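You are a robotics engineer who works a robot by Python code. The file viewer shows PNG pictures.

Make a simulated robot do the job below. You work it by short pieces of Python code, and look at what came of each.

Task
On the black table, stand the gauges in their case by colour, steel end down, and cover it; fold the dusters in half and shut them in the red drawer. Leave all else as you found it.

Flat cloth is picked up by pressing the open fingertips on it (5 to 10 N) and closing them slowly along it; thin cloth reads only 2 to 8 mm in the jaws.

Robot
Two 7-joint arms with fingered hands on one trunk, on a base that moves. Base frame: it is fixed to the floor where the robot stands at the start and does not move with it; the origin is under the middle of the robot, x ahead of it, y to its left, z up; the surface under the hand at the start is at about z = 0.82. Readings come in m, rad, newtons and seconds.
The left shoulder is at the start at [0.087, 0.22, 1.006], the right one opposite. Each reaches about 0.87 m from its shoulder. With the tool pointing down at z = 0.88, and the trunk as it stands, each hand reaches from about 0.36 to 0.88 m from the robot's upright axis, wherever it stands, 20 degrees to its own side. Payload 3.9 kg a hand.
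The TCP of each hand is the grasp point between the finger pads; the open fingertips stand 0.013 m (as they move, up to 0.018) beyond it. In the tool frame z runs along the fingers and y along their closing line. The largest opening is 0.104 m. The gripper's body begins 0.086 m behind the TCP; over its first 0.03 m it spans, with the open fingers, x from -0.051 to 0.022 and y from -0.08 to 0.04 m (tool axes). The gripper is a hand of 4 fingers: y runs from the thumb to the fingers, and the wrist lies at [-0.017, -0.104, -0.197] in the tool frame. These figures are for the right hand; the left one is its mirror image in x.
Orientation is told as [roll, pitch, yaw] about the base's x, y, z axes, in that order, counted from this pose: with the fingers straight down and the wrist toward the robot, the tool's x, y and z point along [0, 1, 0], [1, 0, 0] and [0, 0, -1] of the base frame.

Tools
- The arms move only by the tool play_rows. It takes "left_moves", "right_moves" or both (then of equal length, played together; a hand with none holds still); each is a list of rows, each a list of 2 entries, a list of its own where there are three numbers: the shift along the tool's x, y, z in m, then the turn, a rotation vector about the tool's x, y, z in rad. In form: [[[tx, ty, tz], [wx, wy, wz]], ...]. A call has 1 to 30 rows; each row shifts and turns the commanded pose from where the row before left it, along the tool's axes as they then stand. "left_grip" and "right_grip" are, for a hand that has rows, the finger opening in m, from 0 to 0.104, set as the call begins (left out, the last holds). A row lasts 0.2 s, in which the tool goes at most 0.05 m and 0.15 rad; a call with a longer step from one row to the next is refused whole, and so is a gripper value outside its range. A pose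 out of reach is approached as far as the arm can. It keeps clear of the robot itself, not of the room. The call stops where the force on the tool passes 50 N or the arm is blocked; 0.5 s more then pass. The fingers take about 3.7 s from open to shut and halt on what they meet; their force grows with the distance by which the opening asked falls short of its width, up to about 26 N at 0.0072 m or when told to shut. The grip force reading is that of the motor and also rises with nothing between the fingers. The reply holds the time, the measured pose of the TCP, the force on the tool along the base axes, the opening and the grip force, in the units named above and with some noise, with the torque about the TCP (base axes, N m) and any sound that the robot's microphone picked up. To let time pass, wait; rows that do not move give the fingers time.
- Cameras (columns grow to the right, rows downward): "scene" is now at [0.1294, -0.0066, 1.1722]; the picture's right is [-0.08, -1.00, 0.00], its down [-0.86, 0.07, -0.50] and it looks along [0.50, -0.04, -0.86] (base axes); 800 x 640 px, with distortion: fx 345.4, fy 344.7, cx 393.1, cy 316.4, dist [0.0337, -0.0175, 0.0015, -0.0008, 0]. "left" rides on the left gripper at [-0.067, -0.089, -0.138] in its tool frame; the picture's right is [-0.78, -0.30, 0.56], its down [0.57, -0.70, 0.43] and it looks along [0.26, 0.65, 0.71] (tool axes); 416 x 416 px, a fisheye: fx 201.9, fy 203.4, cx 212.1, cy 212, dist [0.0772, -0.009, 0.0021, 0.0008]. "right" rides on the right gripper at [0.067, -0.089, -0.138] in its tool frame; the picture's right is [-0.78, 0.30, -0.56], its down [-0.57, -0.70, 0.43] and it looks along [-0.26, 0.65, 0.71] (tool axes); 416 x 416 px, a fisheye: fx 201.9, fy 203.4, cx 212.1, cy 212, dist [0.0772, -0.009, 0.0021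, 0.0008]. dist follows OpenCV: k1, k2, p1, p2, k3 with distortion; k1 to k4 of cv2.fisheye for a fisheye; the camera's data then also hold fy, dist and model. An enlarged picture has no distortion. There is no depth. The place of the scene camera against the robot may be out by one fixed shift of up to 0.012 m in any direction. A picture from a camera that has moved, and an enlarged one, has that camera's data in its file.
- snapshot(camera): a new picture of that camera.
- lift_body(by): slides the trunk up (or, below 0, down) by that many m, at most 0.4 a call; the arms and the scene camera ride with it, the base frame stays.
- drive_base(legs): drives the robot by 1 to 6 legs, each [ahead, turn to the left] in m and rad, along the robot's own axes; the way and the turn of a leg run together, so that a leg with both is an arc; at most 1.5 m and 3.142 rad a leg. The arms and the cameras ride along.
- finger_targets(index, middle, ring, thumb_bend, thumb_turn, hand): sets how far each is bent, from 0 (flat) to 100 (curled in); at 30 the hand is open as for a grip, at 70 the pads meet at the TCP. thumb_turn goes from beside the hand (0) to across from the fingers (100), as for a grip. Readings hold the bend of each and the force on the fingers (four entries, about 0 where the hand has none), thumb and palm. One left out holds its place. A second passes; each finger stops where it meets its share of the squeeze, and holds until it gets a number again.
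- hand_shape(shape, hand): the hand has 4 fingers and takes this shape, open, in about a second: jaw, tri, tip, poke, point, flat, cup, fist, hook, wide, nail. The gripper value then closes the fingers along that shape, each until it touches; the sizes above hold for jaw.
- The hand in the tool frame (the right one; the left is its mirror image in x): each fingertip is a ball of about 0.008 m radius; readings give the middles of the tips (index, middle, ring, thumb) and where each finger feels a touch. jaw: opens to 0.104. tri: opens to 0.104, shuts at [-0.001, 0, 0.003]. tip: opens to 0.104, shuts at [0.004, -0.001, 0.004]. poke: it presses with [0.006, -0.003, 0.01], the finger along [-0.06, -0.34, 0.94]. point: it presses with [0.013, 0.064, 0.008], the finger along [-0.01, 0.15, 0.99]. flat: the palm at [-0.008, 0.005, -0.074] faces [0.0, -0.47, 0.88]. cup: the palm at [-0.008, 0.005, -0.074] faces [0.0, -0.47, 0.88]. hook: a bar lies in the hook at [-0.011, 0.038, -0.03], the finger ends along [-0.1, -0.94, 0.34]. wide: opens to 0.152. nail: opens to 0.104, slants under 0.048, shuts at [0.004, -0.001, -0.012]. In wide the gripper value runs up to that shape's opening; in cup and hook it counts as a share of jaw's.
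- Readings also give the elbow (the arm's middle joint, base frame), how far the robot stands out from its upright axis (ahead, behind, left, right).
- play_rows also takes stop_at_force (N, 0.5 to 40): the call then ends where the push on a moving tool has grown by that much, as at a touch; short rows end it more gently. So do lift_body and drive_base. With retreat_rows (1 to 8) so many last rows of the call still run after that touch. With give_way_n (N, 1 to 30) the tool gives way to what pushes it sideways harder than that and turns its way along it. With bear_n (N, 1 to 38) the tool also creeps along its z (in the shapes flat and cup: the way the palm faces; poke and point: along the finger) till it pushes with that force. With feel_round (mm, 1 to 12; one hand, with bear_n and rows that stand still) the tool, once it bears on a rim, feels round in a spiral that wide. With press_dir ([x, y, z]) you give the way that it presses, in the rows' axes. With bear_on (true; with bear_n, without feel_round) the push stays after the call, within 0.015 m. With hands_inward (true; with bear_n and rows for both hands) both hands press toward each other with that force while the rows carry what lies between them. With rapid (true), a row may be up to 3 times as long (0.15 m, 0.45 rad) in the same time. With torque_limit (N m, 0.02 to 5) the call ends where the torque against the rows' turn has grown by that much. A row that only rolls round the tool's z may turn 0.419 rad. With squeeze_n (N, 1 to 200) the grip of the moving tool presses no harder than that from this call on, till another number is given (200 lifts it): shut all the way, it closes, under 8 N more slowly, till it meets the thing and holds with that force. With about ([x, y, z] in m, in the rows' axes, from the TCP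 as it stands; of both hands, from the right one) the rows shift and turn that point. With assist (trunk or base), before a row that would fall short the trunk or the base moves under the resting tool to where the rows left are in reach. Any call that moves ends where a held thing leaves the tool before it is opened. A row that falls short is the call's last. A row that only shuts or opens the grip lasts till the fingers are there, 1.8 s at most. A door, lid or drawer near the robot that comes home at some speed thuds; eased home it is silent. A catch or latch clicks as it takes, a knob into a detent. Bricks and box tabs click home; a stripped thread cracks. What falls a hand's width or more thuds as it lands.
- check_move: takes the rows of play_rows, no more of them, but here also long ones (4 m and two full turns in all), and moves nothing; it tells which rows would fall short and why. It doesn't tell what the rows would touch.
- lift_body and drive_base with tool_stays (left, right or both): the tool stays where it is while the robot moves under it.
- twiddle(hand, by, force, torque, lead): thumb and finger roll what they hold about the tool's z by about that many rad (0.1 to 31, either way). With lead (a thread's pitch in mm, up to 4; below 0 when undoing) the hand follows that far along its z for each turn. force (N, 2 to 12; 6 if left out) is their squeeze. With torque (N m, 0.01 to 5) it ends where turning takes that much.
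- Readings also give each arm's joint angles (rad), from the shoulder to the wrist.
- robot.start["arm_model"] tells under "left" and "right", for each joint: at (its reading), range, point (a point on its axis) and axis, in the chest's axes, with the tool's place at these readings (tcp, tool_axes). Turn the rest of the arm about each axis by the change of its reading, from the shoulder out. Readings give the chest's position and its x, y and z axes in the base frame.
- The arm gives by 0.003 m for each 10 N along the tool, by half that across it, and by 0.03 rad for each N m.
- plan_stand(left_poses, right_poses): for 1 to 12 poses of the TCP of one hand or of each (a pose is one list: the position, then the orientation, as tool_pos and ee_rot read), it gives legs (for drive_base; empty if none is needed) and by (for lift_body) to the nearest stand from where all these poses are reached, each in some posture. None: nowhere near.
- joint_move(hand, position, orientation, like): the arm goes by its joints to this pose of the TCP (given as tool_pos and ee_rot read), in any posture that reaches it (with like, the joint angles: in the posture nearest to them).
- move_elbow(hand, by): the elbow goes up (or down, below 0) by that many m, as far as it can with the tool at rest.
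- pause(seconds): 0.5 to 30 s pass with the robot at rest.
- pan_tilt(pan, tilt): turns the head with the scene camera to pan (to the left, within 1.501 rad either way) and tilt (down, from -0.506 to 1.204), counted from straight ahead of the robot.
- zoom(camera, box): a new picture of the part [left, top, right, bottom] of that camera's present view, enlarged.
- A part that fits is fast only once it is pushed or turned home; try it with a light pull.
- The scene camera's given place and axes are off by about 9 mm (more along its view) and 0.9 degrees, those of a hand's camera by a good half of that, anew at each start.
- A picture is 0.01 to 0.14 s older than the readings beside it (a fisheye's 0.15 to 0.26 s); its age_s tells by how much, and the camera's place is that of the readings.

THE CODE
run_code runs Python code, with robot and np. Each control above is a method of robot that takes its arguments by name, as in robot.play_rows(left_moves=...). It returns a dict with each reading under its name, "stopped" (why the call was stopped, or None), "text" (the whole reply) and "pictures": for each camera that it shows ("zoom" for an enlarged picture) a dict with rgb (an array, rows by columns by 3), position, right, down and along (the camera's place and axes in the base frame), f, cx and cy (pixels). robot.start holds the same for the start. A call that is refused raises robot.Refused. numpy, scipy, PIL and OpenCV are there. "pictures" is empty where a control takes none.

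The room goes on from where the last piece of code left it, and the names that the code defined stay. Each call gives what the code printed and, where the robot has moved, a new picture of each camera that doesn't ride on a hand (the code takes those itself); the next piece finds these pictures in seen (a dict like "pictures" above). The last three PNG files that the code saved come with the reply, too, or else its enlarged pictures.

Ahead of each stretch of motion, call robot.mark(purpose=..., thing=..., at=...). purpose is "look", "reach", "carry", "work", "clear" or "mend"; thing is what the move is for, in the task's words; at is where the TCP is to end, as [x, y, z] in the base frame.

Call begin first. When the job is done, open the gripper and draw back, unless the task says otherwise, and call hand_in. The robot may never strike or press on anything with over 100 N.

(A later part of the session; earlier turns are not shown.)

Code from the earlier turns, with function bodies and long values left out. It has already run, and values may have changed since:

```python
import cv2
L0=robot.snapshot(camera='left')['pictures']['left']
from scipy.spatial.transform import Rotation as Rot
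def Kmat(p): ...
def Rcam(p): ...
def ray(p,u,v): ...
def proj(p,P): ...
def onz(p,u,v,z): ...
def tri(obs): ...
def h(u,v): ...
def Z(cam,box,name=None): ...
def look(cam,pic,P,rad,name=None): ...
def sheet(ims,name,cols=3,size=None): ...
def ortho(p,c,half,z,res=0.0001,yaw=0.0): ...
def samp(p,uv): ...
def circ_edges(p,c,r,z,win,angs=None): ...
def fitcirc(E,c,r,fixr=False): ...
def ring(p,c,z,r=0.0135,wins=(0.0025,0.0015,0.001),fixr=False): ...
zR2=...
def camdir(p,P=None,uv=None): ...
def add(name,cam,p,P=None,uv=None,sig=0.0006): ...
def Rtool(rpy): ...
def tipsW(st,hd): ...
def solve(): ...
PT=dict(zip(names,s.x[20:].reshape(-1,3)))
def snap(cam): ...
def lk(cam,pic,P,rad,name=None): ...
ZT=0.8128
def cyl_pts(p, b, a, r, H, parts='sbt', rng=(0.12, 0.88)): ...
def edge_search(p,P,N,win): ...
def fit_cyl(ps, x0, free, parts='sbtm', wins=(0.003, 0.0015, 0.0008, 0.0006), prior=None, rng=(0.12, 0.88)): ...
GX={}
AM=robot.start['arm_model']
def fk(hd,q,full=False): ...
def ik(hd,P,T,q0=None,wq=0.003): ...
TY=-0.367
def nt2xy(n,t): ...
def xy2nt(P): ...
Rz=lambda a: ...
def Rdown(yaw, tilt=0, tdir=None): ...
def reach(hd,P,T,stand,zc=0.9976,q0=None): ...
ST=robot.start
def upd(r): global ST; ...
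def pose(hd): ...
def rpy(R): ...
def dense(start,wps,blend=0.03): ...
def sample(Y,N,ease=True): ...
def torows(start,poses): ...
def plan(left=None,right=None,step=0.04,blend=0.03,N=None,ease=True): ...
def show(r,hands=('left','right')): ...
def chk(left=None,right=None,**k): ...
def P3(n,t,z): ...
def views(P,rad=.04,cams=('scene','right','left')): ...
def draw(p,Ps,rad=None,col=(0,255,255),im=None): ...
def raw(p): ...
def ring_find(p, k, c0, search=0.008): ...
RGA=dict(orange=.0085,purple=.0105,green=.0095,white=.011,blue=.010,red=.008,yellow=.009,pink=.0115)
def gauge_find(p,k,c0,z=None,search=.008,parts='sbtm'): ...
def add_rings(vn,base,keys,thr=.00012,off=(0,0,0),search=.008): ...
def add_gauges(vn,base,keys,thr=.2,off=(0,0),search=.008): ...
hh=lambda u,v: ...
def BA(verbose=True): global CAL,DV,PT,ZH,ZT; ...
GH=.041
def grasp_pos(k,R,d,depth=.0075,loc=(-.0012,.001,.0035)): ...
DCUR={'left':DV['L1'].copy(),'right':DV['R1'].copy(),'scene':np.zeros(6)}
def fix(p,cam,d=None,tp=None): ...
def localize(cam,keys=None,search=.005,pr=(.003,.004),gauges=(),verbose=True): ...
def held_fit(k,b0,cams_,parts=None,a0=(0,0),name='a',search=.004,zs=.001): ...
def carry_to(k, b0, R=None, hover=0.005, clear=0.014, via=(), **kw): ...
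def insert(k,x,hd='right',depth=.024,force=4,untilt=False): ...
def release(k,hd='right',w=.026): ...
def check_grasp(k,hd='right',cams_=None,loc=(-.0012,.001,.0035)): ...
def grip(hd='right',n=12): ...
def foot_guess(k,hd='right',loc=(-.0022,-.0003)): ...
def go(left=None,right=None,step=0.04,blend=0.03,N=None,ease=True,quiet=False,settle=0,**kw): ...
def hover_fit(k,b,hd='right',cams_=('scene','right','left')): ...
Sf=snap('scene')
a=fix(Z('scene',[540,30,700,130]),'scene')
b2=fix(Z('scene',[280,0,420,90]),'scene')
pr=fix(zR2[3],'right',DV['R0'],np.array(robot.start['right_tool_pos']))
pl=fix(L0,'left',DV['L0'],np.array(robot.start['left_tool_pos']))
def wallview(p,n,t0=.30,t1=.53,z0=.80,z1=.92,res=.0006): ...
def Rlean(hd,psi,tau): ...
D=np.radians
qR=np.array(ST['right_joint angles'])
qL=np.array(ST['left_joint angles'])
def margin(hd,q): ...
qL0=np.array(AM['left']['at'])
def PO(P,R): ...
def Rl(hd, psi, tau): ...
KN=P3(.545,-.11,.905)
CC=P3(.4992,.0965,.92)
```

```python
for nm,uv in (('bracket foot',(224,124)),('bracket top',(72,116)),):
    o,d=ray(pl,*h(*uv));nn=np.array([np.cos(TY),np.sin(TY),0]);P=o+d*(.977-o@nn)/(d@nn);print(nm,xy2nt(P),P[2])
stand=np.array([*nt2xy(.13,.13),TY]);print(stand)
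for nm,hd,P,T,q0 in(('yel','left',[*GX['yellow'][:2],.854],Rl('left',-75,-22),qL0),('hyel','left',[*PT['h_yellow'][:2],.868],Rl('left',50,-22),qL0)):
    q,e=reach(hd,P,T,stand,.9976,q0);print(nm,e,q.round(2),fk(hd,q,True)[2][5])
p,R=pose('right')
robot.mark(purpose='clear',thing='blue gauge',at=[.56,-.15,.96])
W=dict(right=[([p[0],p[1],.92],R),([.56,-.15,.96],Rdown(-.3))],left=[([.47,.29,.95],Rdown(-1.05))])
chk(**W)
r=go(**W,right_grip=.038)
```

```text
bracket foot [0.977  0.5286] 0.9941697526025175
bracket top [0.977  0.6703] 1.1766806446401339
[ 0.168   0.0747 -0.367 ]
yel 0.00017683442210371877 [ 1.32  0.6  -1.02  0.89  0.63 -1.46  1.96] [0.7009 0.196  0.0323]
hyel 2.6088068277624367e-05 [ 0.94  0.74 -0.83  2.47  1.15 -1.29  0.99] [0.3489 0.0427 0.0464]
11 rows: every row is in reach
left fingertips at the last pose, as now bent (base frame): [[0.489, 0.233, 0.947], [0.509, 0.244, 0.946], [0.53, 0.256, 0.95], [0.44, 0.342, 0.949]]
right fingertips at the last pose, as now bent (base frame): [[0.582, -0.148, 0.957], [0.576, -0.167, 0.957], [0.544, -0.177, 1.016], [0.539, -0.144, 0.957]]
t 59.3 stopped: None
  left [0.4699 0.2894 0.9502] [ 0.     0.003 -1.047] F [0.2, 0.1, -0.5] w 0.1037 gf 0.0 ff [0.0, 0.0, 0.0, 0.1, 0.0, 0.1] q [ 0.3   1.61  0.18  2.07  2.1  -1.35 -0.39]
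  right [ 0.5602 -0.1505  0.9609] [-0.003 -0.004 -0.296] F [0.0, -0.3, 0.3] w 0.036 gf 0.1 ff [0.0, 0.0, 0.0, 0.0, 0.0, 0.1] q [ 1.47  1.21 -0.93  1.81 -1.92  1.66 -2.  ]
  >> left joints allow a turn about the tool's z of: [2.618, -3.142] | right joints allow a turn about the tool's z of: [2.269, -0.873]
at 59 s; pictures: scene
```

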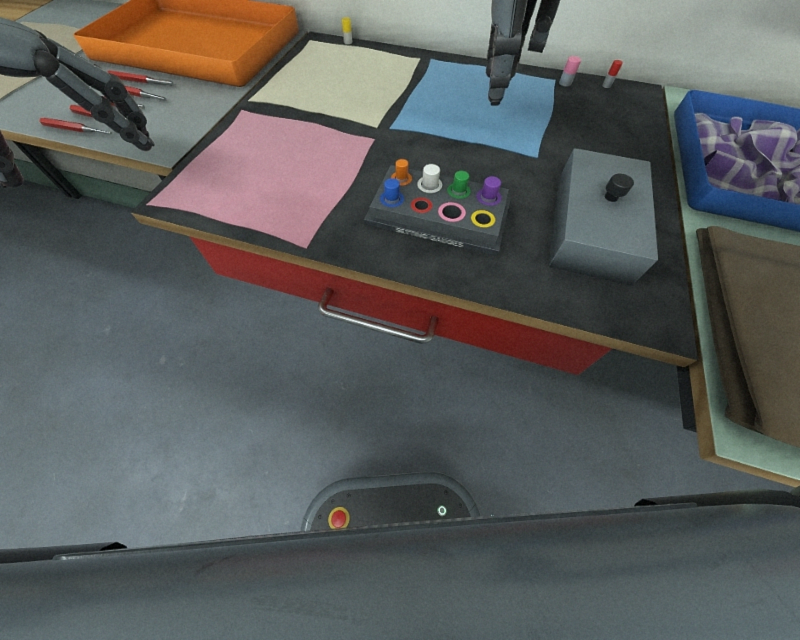

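```python
S_a=snap('scene');zcovA=lk('scene',S_a,[.47,-.31,.85],.12);zhA=fix(Z('scene',[300,270,460,360]),'scene')
robot.mark(purpose='reach',thing='pink gauge',at=[*GX['pink'][:2],.854])
x0,y0,h0=ST['robot x, y, heading'];dv=stand[:2]-[x0,y0];a0=np.arctan2(dv[1],dv[0])
r=upd(robot.drive_base(legs=[[0,float(a0-h0)],[float(np.linalg.norm(dv)),0],[0,float(TY-a0)]]));show(r);print(r['robot x, y, heading'],r['chest position'],r['stands out'])
```

```text
t 64.2 stopped: None
  left [0.7114 0.1825 0.9497] [ 0.     0.002 -1.405] F [0.2, 0.1, -0.3] w 0.1037 gf 0.0 ff [0.1, 0.0, 0.0, 0.1, 0.1, 0.0] q [ 0.28  1.62  0.19  2.07  2.11 -1.35 -0.39]
  right [ 0.6417 -0.2623  0.9609] [-0.002 -0.004 -0.653] F [-0.1, -0.2, 0.3] w 0.036 gf 0.1 ff [0.1, 0.0, 0.1, 0.0, 0.0, 0.1] q [ 1.47  1.21 -0.92  1.81 -1.92  1.66 -2.  ]
[0.168, 0.0739, -0.364] [0.1699, 0.0743, 0.998] [0.62, 0.24, 0.58, 0.5]
at 64 s; pictures: scene, 405_zoom.png, 406_zoom.png
```

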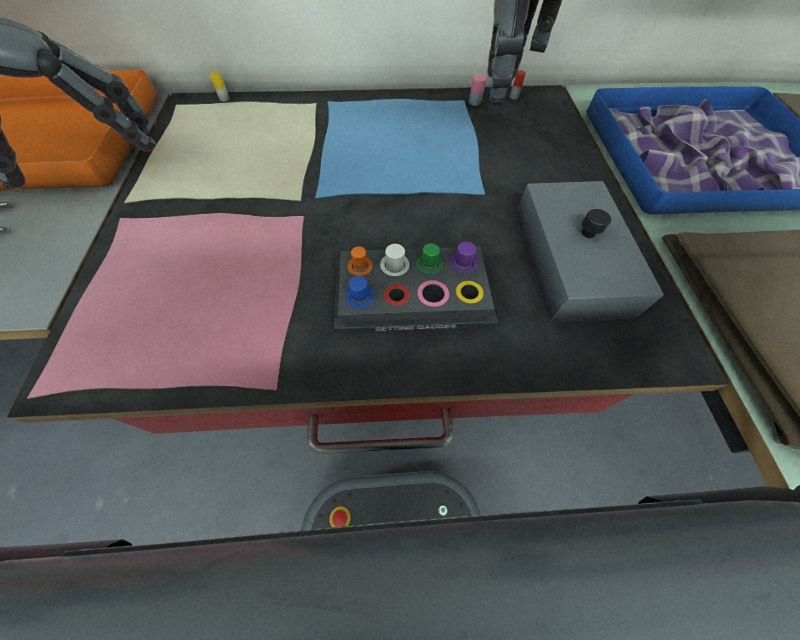

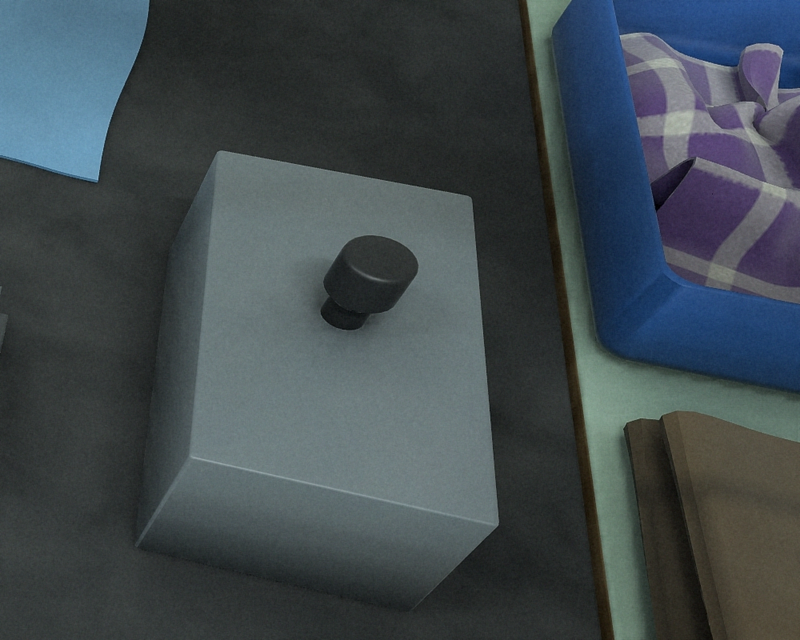

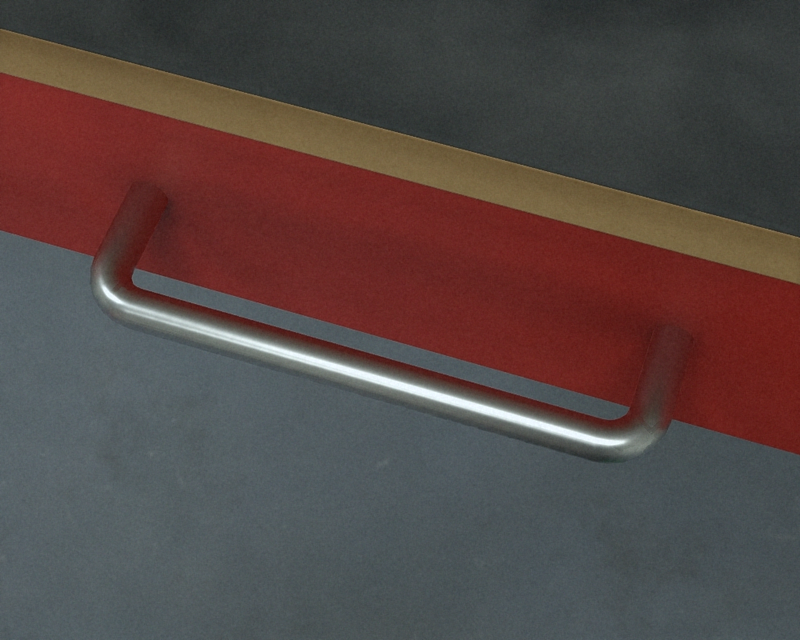

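```python
Sf=localize('scene',search=.01,pr=(.006,.008))
Sf=localize('scene',search=.003,pr=(.006,.008),gauges=['pink','red','yellow'])
Lf=localize('left',search=.01,pr=(.006,.008))
Rf=localize('right',search=.01,pr=(.006,.008))
ims=[]
for k in('pink','red','yellow'):
    p=lk('scene',Sf,[*GX[k][:2],ZT+.02],.04);x,e,im=gauge_find(p,k,GX[k]);print(k,(x[:2]-GX[k][:2])*1000,e);ims+=im
zhB=fix(Z('scene',[290,370,470,470]),'scene');zcovB=lk('scene',Sf,[.47,-.31,.85],.12)
sheet(ims,'a',3,500);sheet([zhB,zcovB],'b',2);sheet([Lf,Rf],'c',2,832)
```

```text
scene localized on ['red', 'pink', 'yellow'] d mm [-0.5986  3.4092  0.1669  0.9114  0.6713  0.9773] res 0.02
scene localized on ['red', 'pink', 'yellow', 'gpink', 'gred', 'gyellow'] d mm [-0.4202  3.927   0.7926  0.5216  1.7099 -0.0933] res 0.06
left localized on ['red', 'pink', 'yellow'] d mm [-1.3584  1.18   -2.8111 -0.7139 -1.8409 -2.4426] res 0.01
right localized on ['pink'] d mm [ 1.0187  0.6072  2.6998 -0.5165  0.7153 -4.2893] res 0.0
pink [0.0966 0.0337] 0.08283896884039499
red [-0.0413  0.0108] 0.047886962056953544
yellow [-0.0358 -0.0367] 0.08105762708329524
at 64 s; pictures: a.png, b.png, c.png
```

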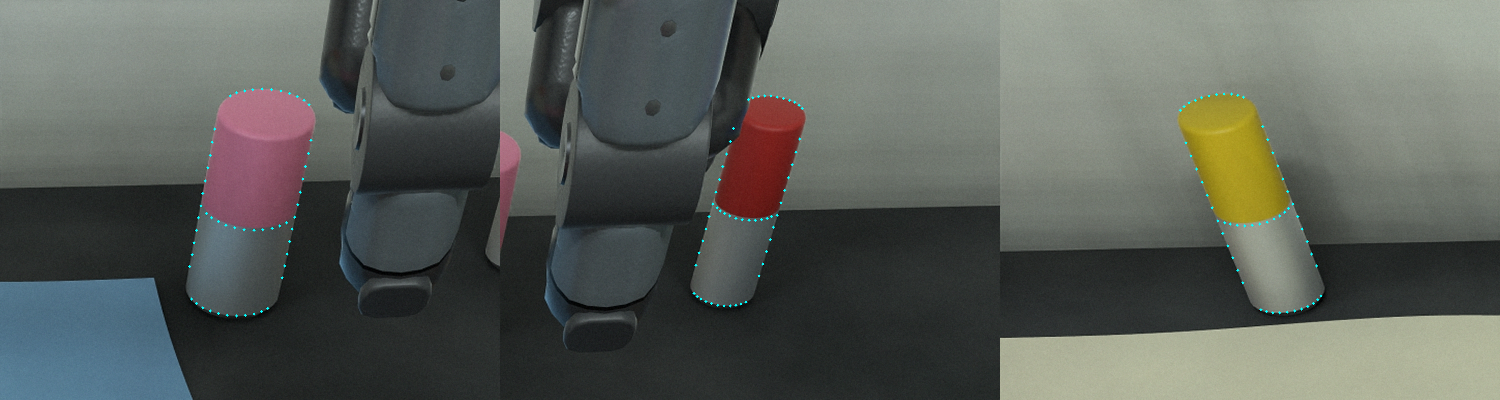

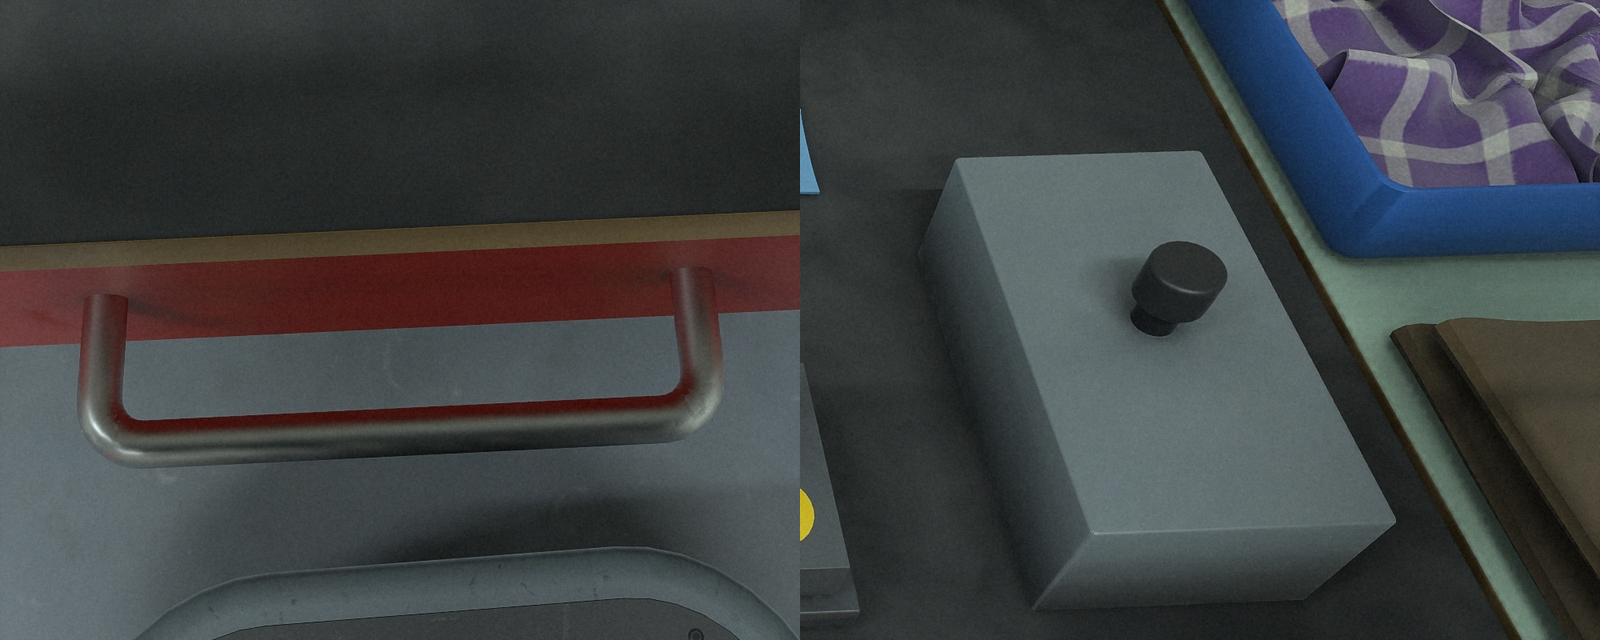

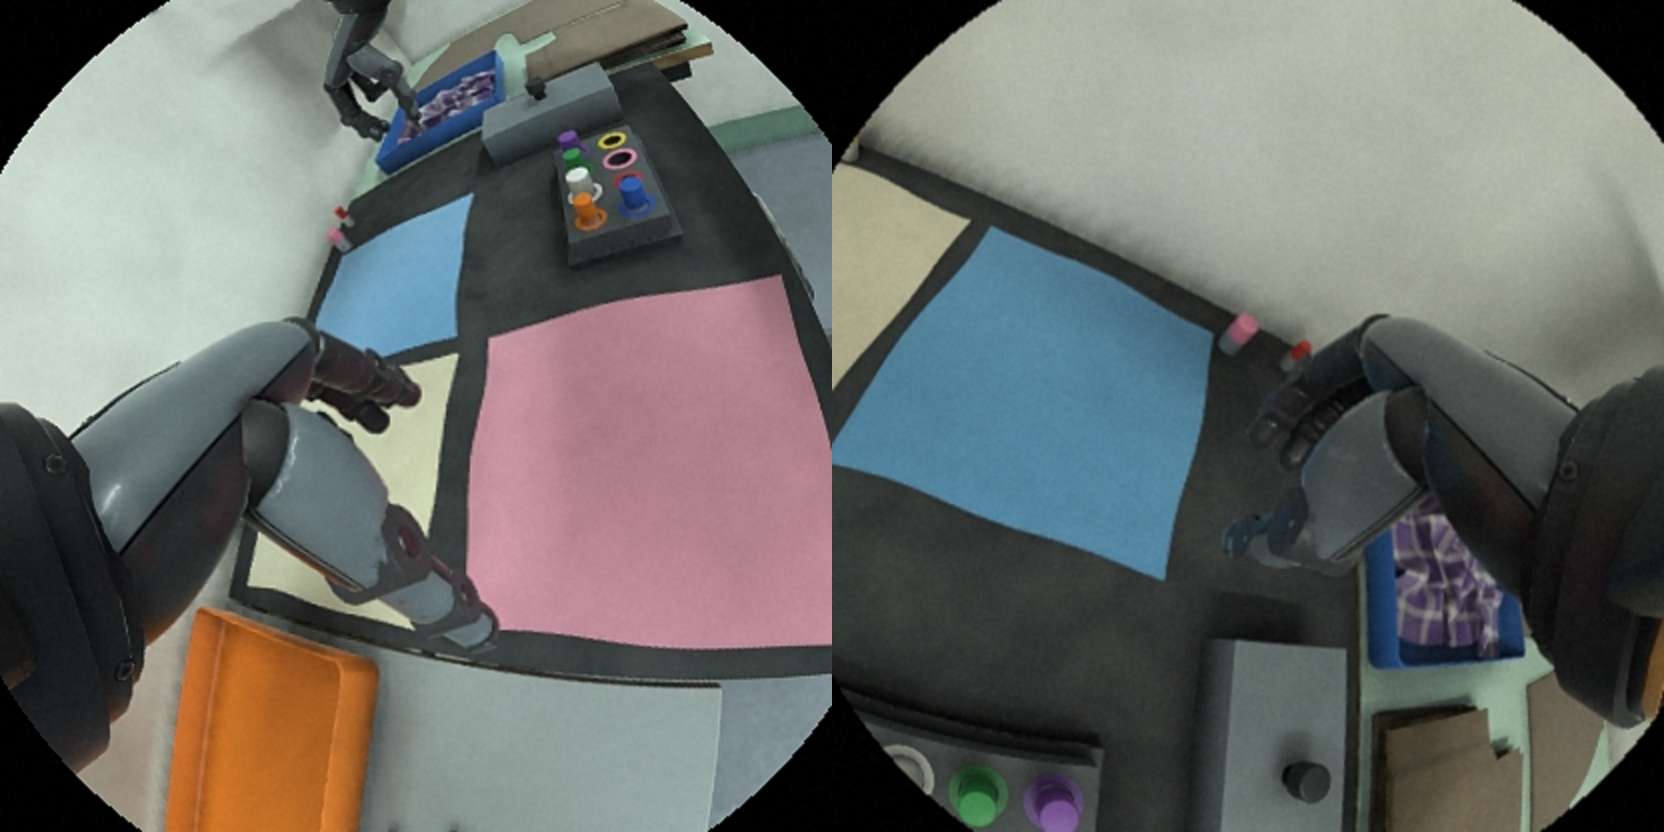

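```python
localize('right',search=.006,pr=(.004,.006),gauges=['pink','red'])
Rp=Rl('right',-55,-12);LOC=(-.0013,.0005,.0035)
g=grasp_pos('pink',Rp,DCUR['right'][:3],depth=.0085,loc=LOC);print(g)
robot.mark(purpose='reach',thing='pink gauge',at=g.tolist())
W=dict(right=[(g+P3(-.02,0,.06),Rp),(g+[0,0,.026],Rp)]);chk(**W)
go(**W,step=.035,blend=.025,settle=2)
localize('right',search=.006,pr=(.004,.004),gauges=['pink','red'])
x,l=check_grasp('pink',loc=LOC);print(grasp_pos('pink',Rp,DCUR['right'][:3],depth=.0085,loc=LOC)-pose('right')[0])
```

```text
right localized on ['pink', 'gpink', 'gred'] d mm [-0.0009  0.7237  0.4317  0.3988  1.651  -4.9578] res 0.0
[ 0.8334 -0.3753  0.8552]
9 rows: every row is in reach
right fingertips at the last pose, as now bent (base frame): [[0.849, -0.399, 0.879], [0.83, -0.404, 0.875], [0.792, -0.378, 0.928], [0.827, -0.348, 0.878]]
t 66.7 stopped: None
  right [ 0.8335 -0.3753  0.8809] [ 0.207  0.    -1.326] F [-0.2, -0.2, 0.0] w 0.036 gf 0.1 ff [0.1, 0.0, 0.0, 0.0, 0.1, 0.0] q [ 1.52  0.67 -1.08  0.8  -2.26  1.45 -1.7 ]
  >> right joints allow a turn about the tool's z of: [0.349, -1.047]
right localized on ['gpink', 'gred'] d mm [ -0.3206   9.1055  15.0376  -0.456    1.8526 -36.4857] res 0.09
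pink in tool frame mm [-10.169    7.5924  41.7867] off by [-8.869   7.0924 38.2867] res 0.071
[ 0.0002 -0.0084 -0.0403]
at 67 s; pictures: scene, a.png
```

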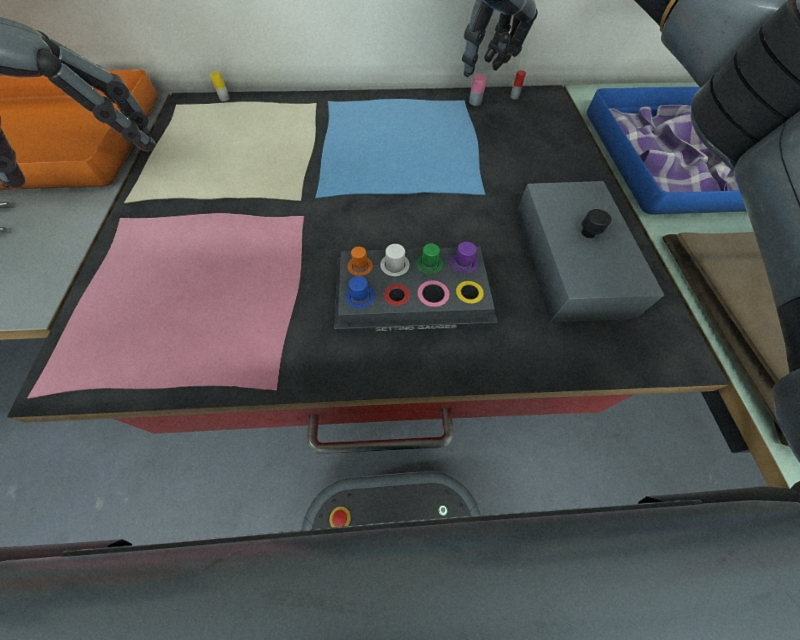

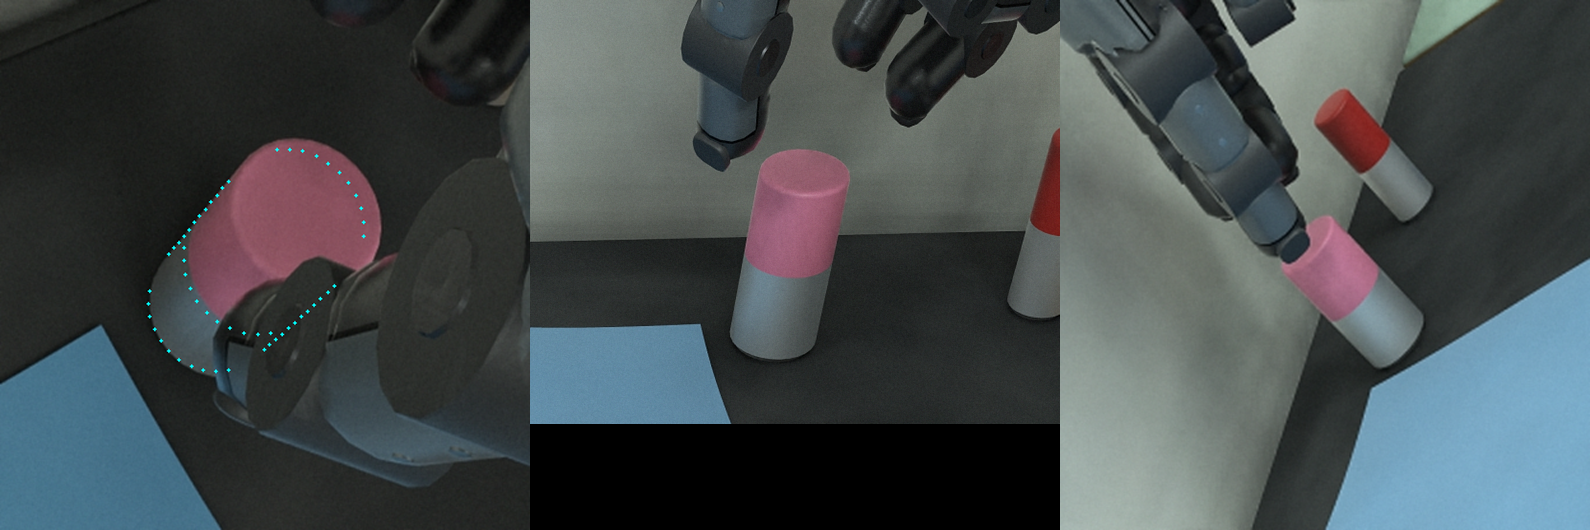

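```python
DCUR['right']=np.array([.5,1.5,1.,0,1,-4.5])*1e-3
x,l=check_grasp('pink',loc=LOC);print((x[:2]-GX['pink'][:2])*1000)
```

```text
pink in tool frame mm [-5.4254  1.3267 28.4391] off by [-4.1254  0.8267 24.9391] res 0.052
[1.8881 0.2315]
at 67 s; pictures: a.png
```

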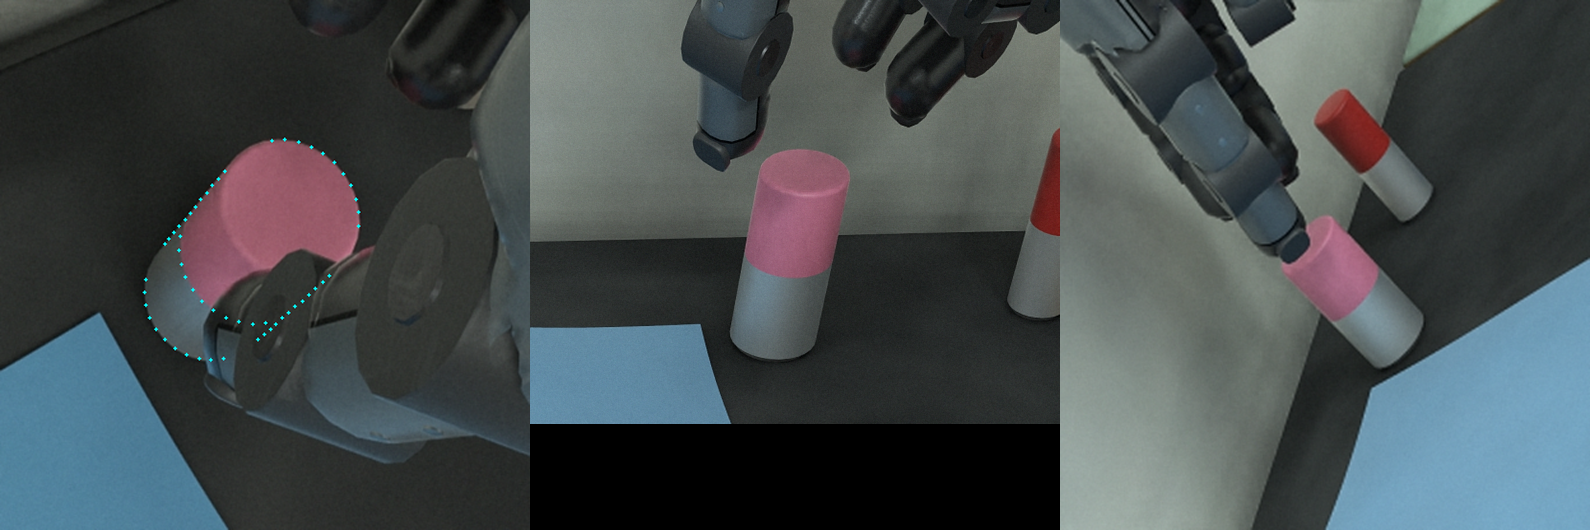

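```python
DCUR['right'][:2]-=x[:2]-GX['pink'][:2]
g=grasp_pos('pink',Rp,DCUR['right'][:3],depth=.0085,loc=LOC)
go(right=[(g+[0,0,.016],Rp),(g,Rp)],step=.012,blend=.006)
grip()
def table_fit(k,hd,cams_):
    b=np.r_[GX[k][:2],ZT];ps=[lk(c,snap(c),b+[0,0,.018],.036) for c in cams_]
    x,e,ims=fit_cyl(ps,[*b,RGA[k],GH,0,0],[0,1,5,6],'sbm',wins=(.002,.0012,.0008,.0006),rng=(.05,.55),prior=[.003,.003,.002,1,1,.1,.1])
    sheet(ims,'a',3,600);print('foot moved mm',(x[:3]-b)*1000,'tilt',x[5:],e);return x
xg=table_fit('pink','right',['scene','right','left'])
```

```text
t 67.9 stopped: None
  right [ 0.8354 -0.3756  0.8546] [ 0.207  0.    -1.324] F [-0.2, -0.3, 0.2] w 0.036 gf 0.1 ff [0.0, 0.1, 0.0, 0.0, 0.0, 0.1] q [ 1.49  0.66 -1.09  0.8  -2.27  1.42 -1.68]
  >> right joints allow a turn about the tool's z of: [0.349, -1.047]
t 69.6 stopped: None
  right [ 0.8355 -0.3757  0.855 ] [ 0.209  0.    -1.326] F [0.0, 0.2, 0.5] w 0.0151 gf 11.9 ff [5.1, 6.1, 0.0, 0.0, 11.1, 0.0] q [ 1.49  0.66 -1.09  0.8  -2.27  1.42 -1.68]
  >> right joints allow a turn about the tool's z of: [0.349, -1.047]
[[0.0079, 0.0147, 0.0047], [-0.011, 0.017, 0.0038], [-0.0298, -0.0072, -0.0591], [0.0, -0.0137, 0.0028]]
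foot moved mm [0.8467 0.6583 0.    ] tilt [ 0.0142 -0.0853] 0.13527346092635034
at 70 s; pictures: scene, a.png
```

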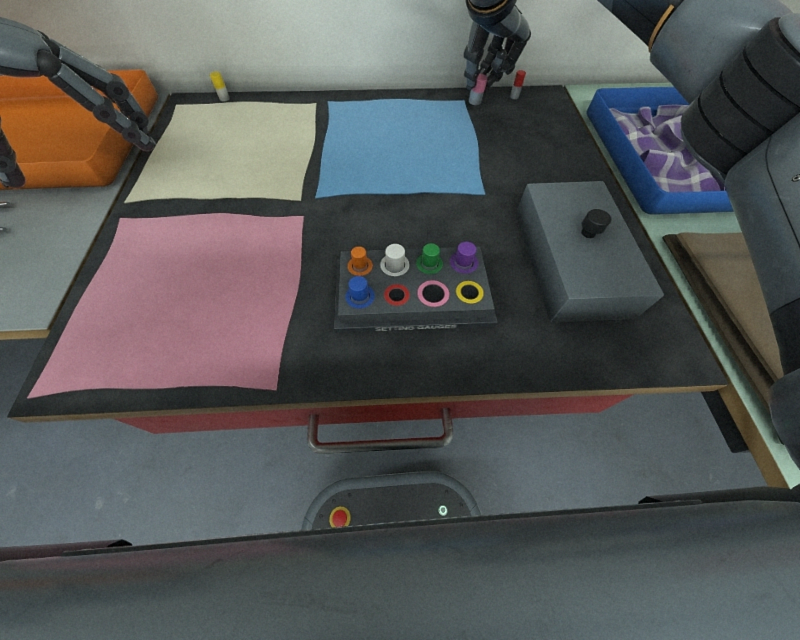

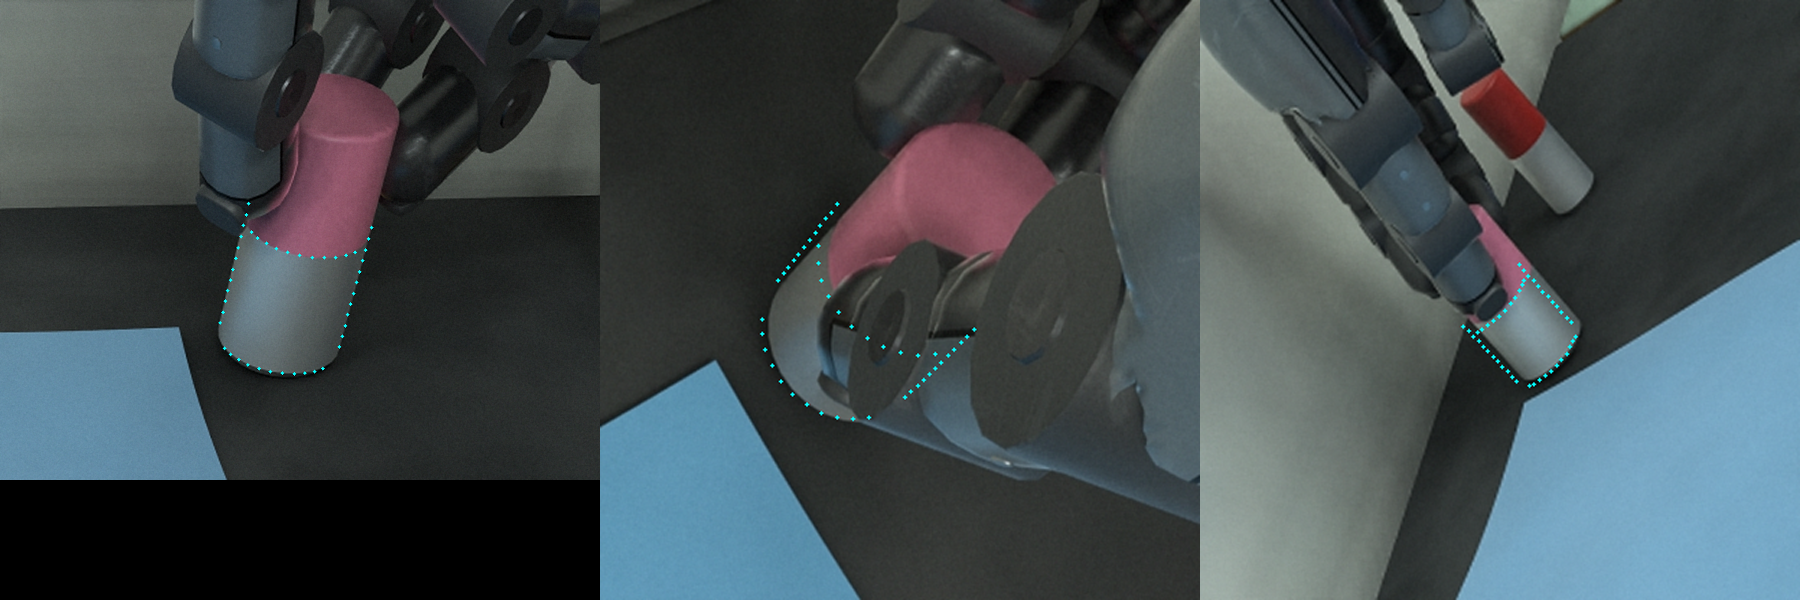

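```python
def table_fit(k,hd,cams_,x0=None):
    b=np.r_[GX[k][:2],ZT];ps=[lk(c,snap(c),b+[0,0,.018],.036) for c in cams_]
    x,e,ims=fit_cyl(ps,[*b,RGA[k],GH,0,0] if x0 is None else x0,[0,1,2,5,6],'sbm',wins=(.0025,.002,.0012,.0008,.0006),rng=(.05,.55),prior=[.003,.003,.002,1,1,.1,.1])
    sheet(ims,'b',3,600);print('foot moved mm',(x[:3]-b)*1000,'tilt',x[5:],e);return x
xg=table_fit('pink','right',['scene','right'],xg)
def upright(hd,x,dyaw):
    a=np.array([x[5],x[6],1.]);a/=np.linalg.norm(a);return Rz(dyaw)@Rot.from_rotvec(np.cross(a,[0,0,1.])).as_matrix()@pose(hd)[1]
Rt=upright('right',xg,D(105));print(rpy(Rt))
p,R=pose('right');q,e=reach('right',[*PT['h_pink'][:2],.868],Rt,stand,q0=ST['right_joint angles']);print(q,e)
def carry2(k,b0,R,hd='right',hover=.005,clear=.034,back=.04,dnew=None,**kw):
    p,R0=pose(hd);loc=R0.T@(b0-p-DCUR[hd][:3])
    if dnew is not None: DCUR[hd][:3]=dnew
    tgt=PT['h_'+k]+[0,0,hover]-R@loc-DCUR[hd][:3];zc=tgt[2]-hover+clear
    robot.mark(purpose='carry',thing=k+' gauge',at=(tgt-[0,0,hover+.017]).tolist())
    W={hd:[(p+[0,0,.012],R0),(np.r_[p[:2]-nt2xy(back,0),zc-.015],R0),([tgt[0],tgt[1],zc],R),(tgt,R)]};chk(**W)
    go(**W,blend=.02,settle=2,**kw);p,R1=pose(hd);return p+DCUR[hd][:3]+R1@loc
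b=carry2('pink',xg[:3],Rt,dnew=[.002,.003,.0015],step=.04)
x=hover_fit('pink',b)
```

```text
foot moved mm [0.3209 0.8448 1.4374] tilt [-0.0284 -0.0423] 0.06439390015895485
[ 0.1712 -0.0341  0.5072]
[ 0.5733  1.1341 -0.2922  2.3694 -1.6395  1.3036 -2.8254] 0.0002300740217832899
19 rows: every row is in reach
right fingertips at the last pose, as now bent (base frame): [[0.478, -0.087, 0.885], [0.489, -0.102, 0.882], [0.481, -0.14, 0.94], [0.457, -0.108, 0.883]]
t 73.9 stopped: None
  right [ 0.4692 -0.1012  0.8867] [ 0.176 -0.037  0.506] F [-0.3, -0.4, -1.2] w 0.0166 gf 12.1 ff [4.6, 6.5, 0.0, 0.0, 10.9, 0.1] q [ 0.96  1.61 -0.69  2.41 -1.31  0.91 -2.87]
  >> right joints allow a turn about the tool's z of: [6.109, 0.0]
scene localized on ['red', 'pink', 'yellow'] d mm [-0.2666  3.7584  0.5278  0.4945  1.7102 -0.0614] res 0.04
right localized on ['red', 'pink', 'yellow'] d mm [ 2.3921  0.5058  0.6148 -1.0784  1.3308 -2.959 ] res 0.03
left localized on ['red', 'pink'] d mm [-1.4767  1.4948 -2.8666 -0.791  -1.7819 -1.676 ] res 0.03
gauge foot - hole mm [ 1.8215 -1.8527  1.4739] tilt [-0.0192 -0.0142] res 0.074
at 74 s; pictures: scene, b.png, a.png
```

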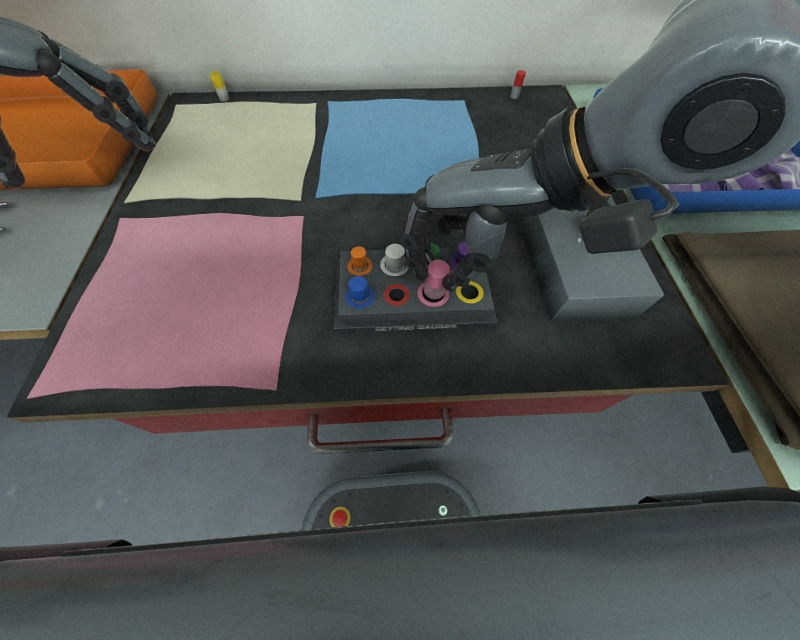

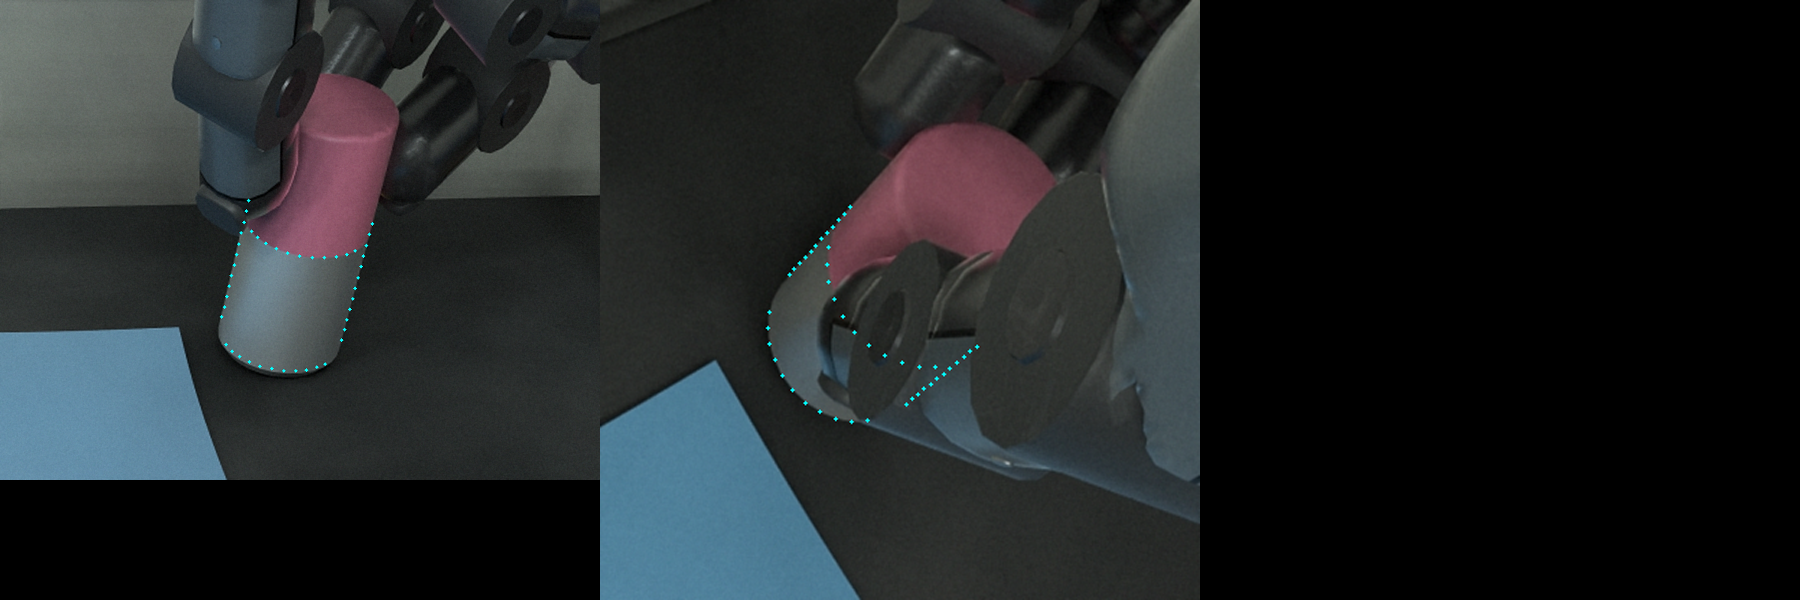

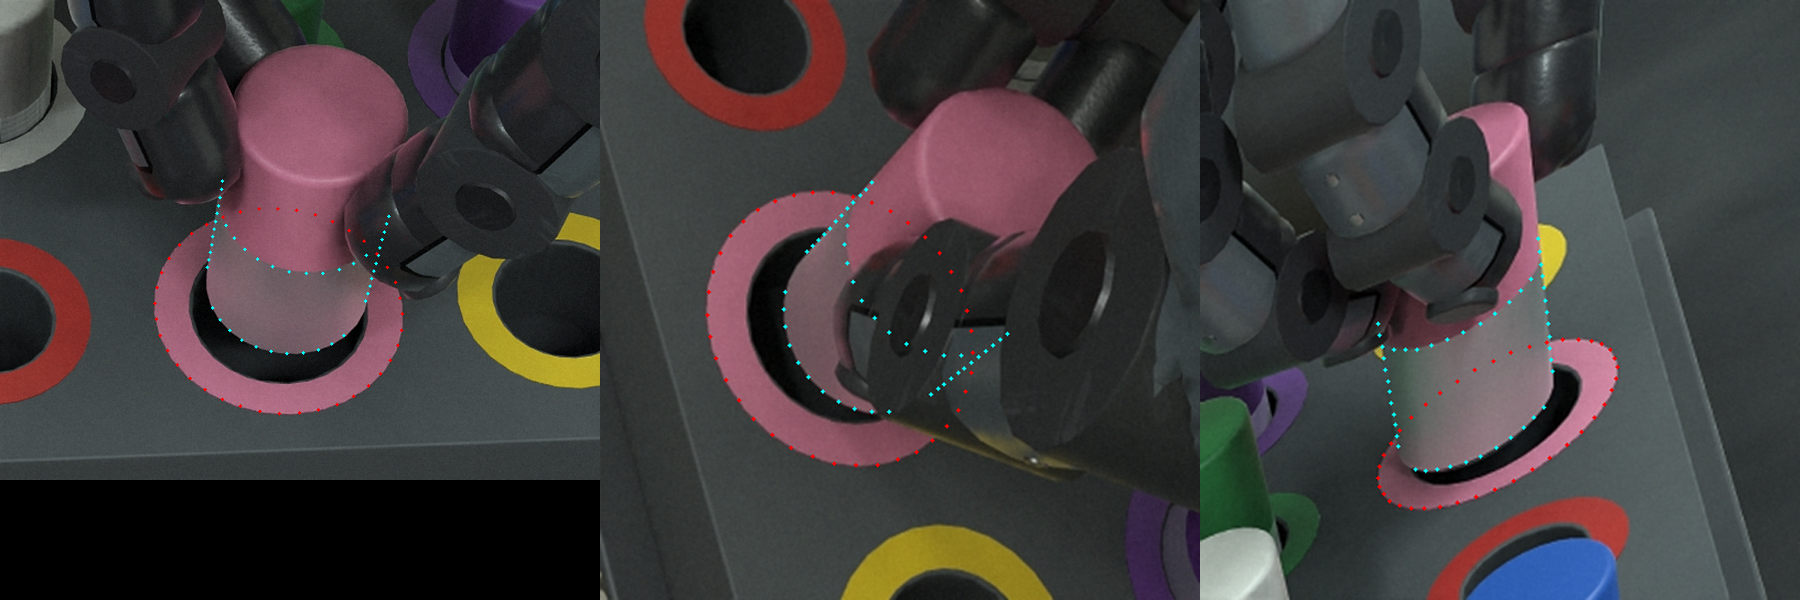

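```python
def insert(k,x,hd='right',depth=.02,force=4,untilt=False):
    p,R=pose(hd);e=x[:3]-PT['h_'+k];a=np.array([x[5],x[6],1.]);a/=np.linalg.norm(a)
    foot=x[:3]-DCUR[hd][:3];R2=R
    if untilt:
        Q=Rot.from_rotvec(np.cross(a,[0,0,1.])).as_matrix();R2=Q@R;p2=foot+Q@(p-foot);lat=-e[:2]
    else: p2=p;lat=-e[:2]-a[:2]*.004
    h1=min(e[2],.003);p1=p2+np.r_[lat,-(e[2]-h1)];poses=[(p1,R2),(p1-[0,0,h1/2],R2)]
    n=int(round((depth+h1/2)/.004))
    poses+=[(p1-[0,0,h1/2+(depth+h1/2)*(i+1)/n],R2) for i in range(n)]
    r=upd(robot.play_rows(**{hd+'_moves':torows((p,R),poses)},stop_at_force=force));show(r,[hd])
    d=(p2[2]-pose(hd)[0][2]-e[2]);print('depth in hole mm',round(d*1000,1),'lateral miss',(pose(hd)[0]-p1)[:2]*1000);return d
d=insert('pink',x)
if d>.0145:
    release('pink',w=.027)
    DCUR['right'][:3]=[-.0012,.0012,.001]
    Rr=Rl('right',-55,-14);LOC=(-.0013,.0,.0035)
    g=grasp_pos('red',Rr,DCUR['right'][:3],depth=.0085,loc=LOC);robot.mark(purpose='reach',thing='red gauge',at=g.tolist())
    p,R=pose('right');W=dict(right=[([p[0],p[1],.912],R),(g+P3(-.04,0,.055),Rr),(g+[0,0,.026],Rr)]);chk(**W)
    go(**W,step=.042,blend=.025,settle=2,right_grip=.03)
    x,l=check_grasp('red',loc=LOC);print((x[:2]-GX['red'][:2])*1000)
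```

```text
t 76.1 stopped: stopped in row 7 (right hand): the force on the tool changed by as much as was asked; the commanded pose now lies on the row's line, as far along as the tool got
  right [ 0.468  -0.0989  0.8683] [ 0.176 -0.037  0.505] F [0.0, -0.3, 0.1] w 0.0173 gf 12.4 ff [5.1, 6.9, 0.0, 0.1, 11.3, 0.0] q [ 0.92  1.59 -0.72  2.43 -1.38  0.88 -2.85]
  >> right joints allow a turn about the tool's z of: [6.109, 0.0] | stopped in row 7 (right hand): the force on the tool changed by as much as was asked; the commanded pose now lies on the row's line, as far along as the tool got
depth in hole mm 16.9 lateral miss [0.5448 0.3905]
released 0.0281 [-0.2, -0.3, -0.1] [0.1, 0.0, 0.0, 0.0, 0.0, 0.0]
19 rows: every row is in reach
right fingertips at the last pose, as now bent (base frame): [[0.833, -0.47, 0.881], [0.814, -0.475, 0.878], [0.776, -0.456, 0.93], [0.814, -0.43, 0.881]]
t 82.0 stopped: None
  right [ 0.8192 -0.4514  0.8829] [ 0.241 -0.004 -1.33 ] F [-0.5, 0.1, 0.1] w 0.0317 gf 0.0 ff [0.0, 0.0, 0.1, 0.1, 0.0, 0.0] q [ 1.46  0.78 -1.02  0.78 -2.26  1.36 -1.81]
  >> right joints allow a turn about the tool's z of: [0.349, -0.873]
red in tool frame mm [-7.6598  0.4008 29.9873] off by [-6.3598  0.4008 26.4873] res 0.075
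[-0.4778 -1.1911]
at 82 s; pictures: scene, a.png
```

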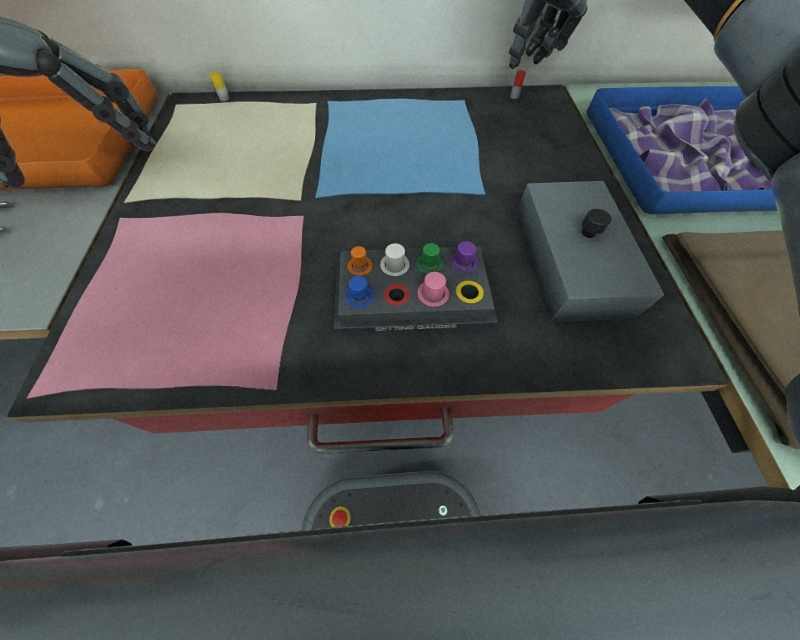

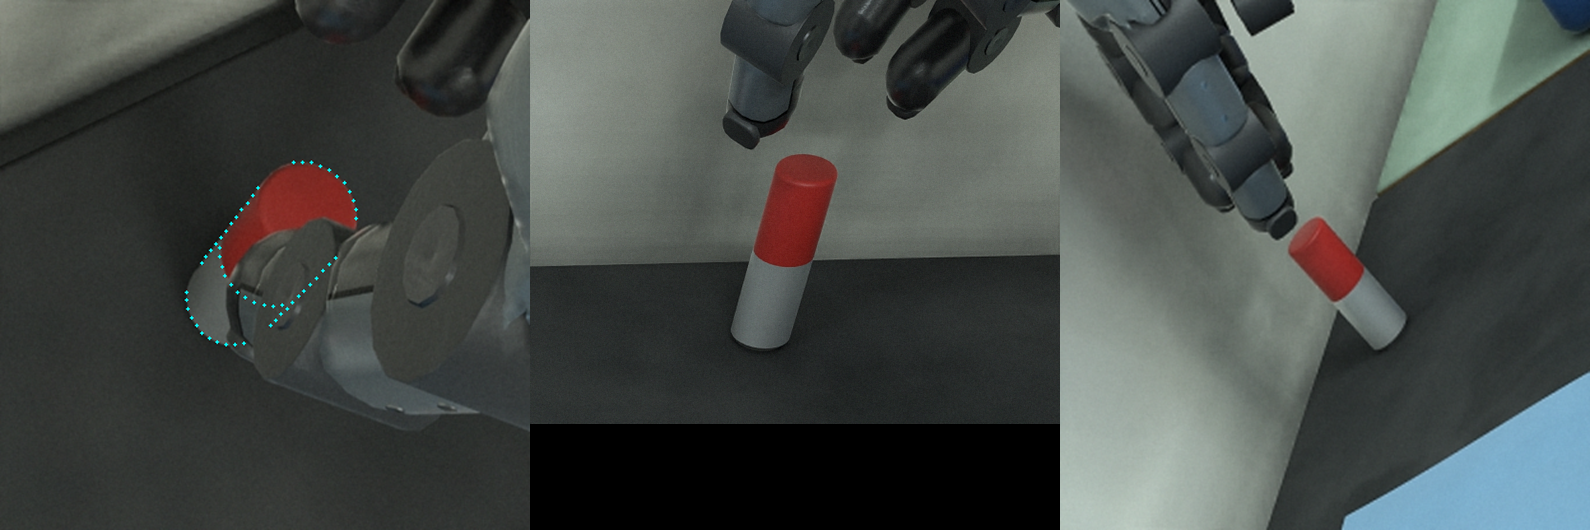

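```python
DCUR['right'][:2]-=x[:2]-GX['red'][:2];LOC=(-.0013,.0012,.0035)
g=grasp_pos('red',Rr,DCUR['right'][:3],depth=.0085,loc=LOC)
go(right=[(g+[0,0,.016],Rr),(g,Rr)],step=.012,blend=.006)
grip()
xg=table_fit('red','right',['scene','right'])
```

```text
t 83.0 stopped: None
  right [ 0.8189 -0.4512  0.8543] [ 0.243 -0.004 -1.33 ] F [-0.3, -0.2, -0.1] w 0.0317 gf 0.1 ff [0.1, 0.0, 0.0, 0.0, 0.0, 0.1] q [ 1.42  0.78 -1.03  0.8  -2.27  1.32 -1.78]
  >> right joints allow a turn about the tool's z of: [0.349, -0.873]
t 84.9 stopped: None
  right [ 0.819  -0.4509  0.8546] [ 0.243 -0.004 -1.33 ] F [-0.4, 0.0, 0.4] w 0.0104 gf 9.1 ff [2.9, 3.5, 0.0, 0.1, 6.3, 0.1] q [ 1.42  0.78 -1.03  0.8  -2.27  1.32 -1.78]
  >> right joints allow a turn about the tool's z of: [0.349, -0.873]
[[0.0077, 0.0104, 0.0039], [-0.0111, 0.0111, 0.0029], [-0.0304, -0.0072, -0.0587], [0.001, -0.0123, 0.0018]]
foot moved mm [0.0733 2.3546 0.0864] tilt [ 0.0086 -0.0869] 0.09007030801704219
at 85 s; pictures: scene, b.png
```

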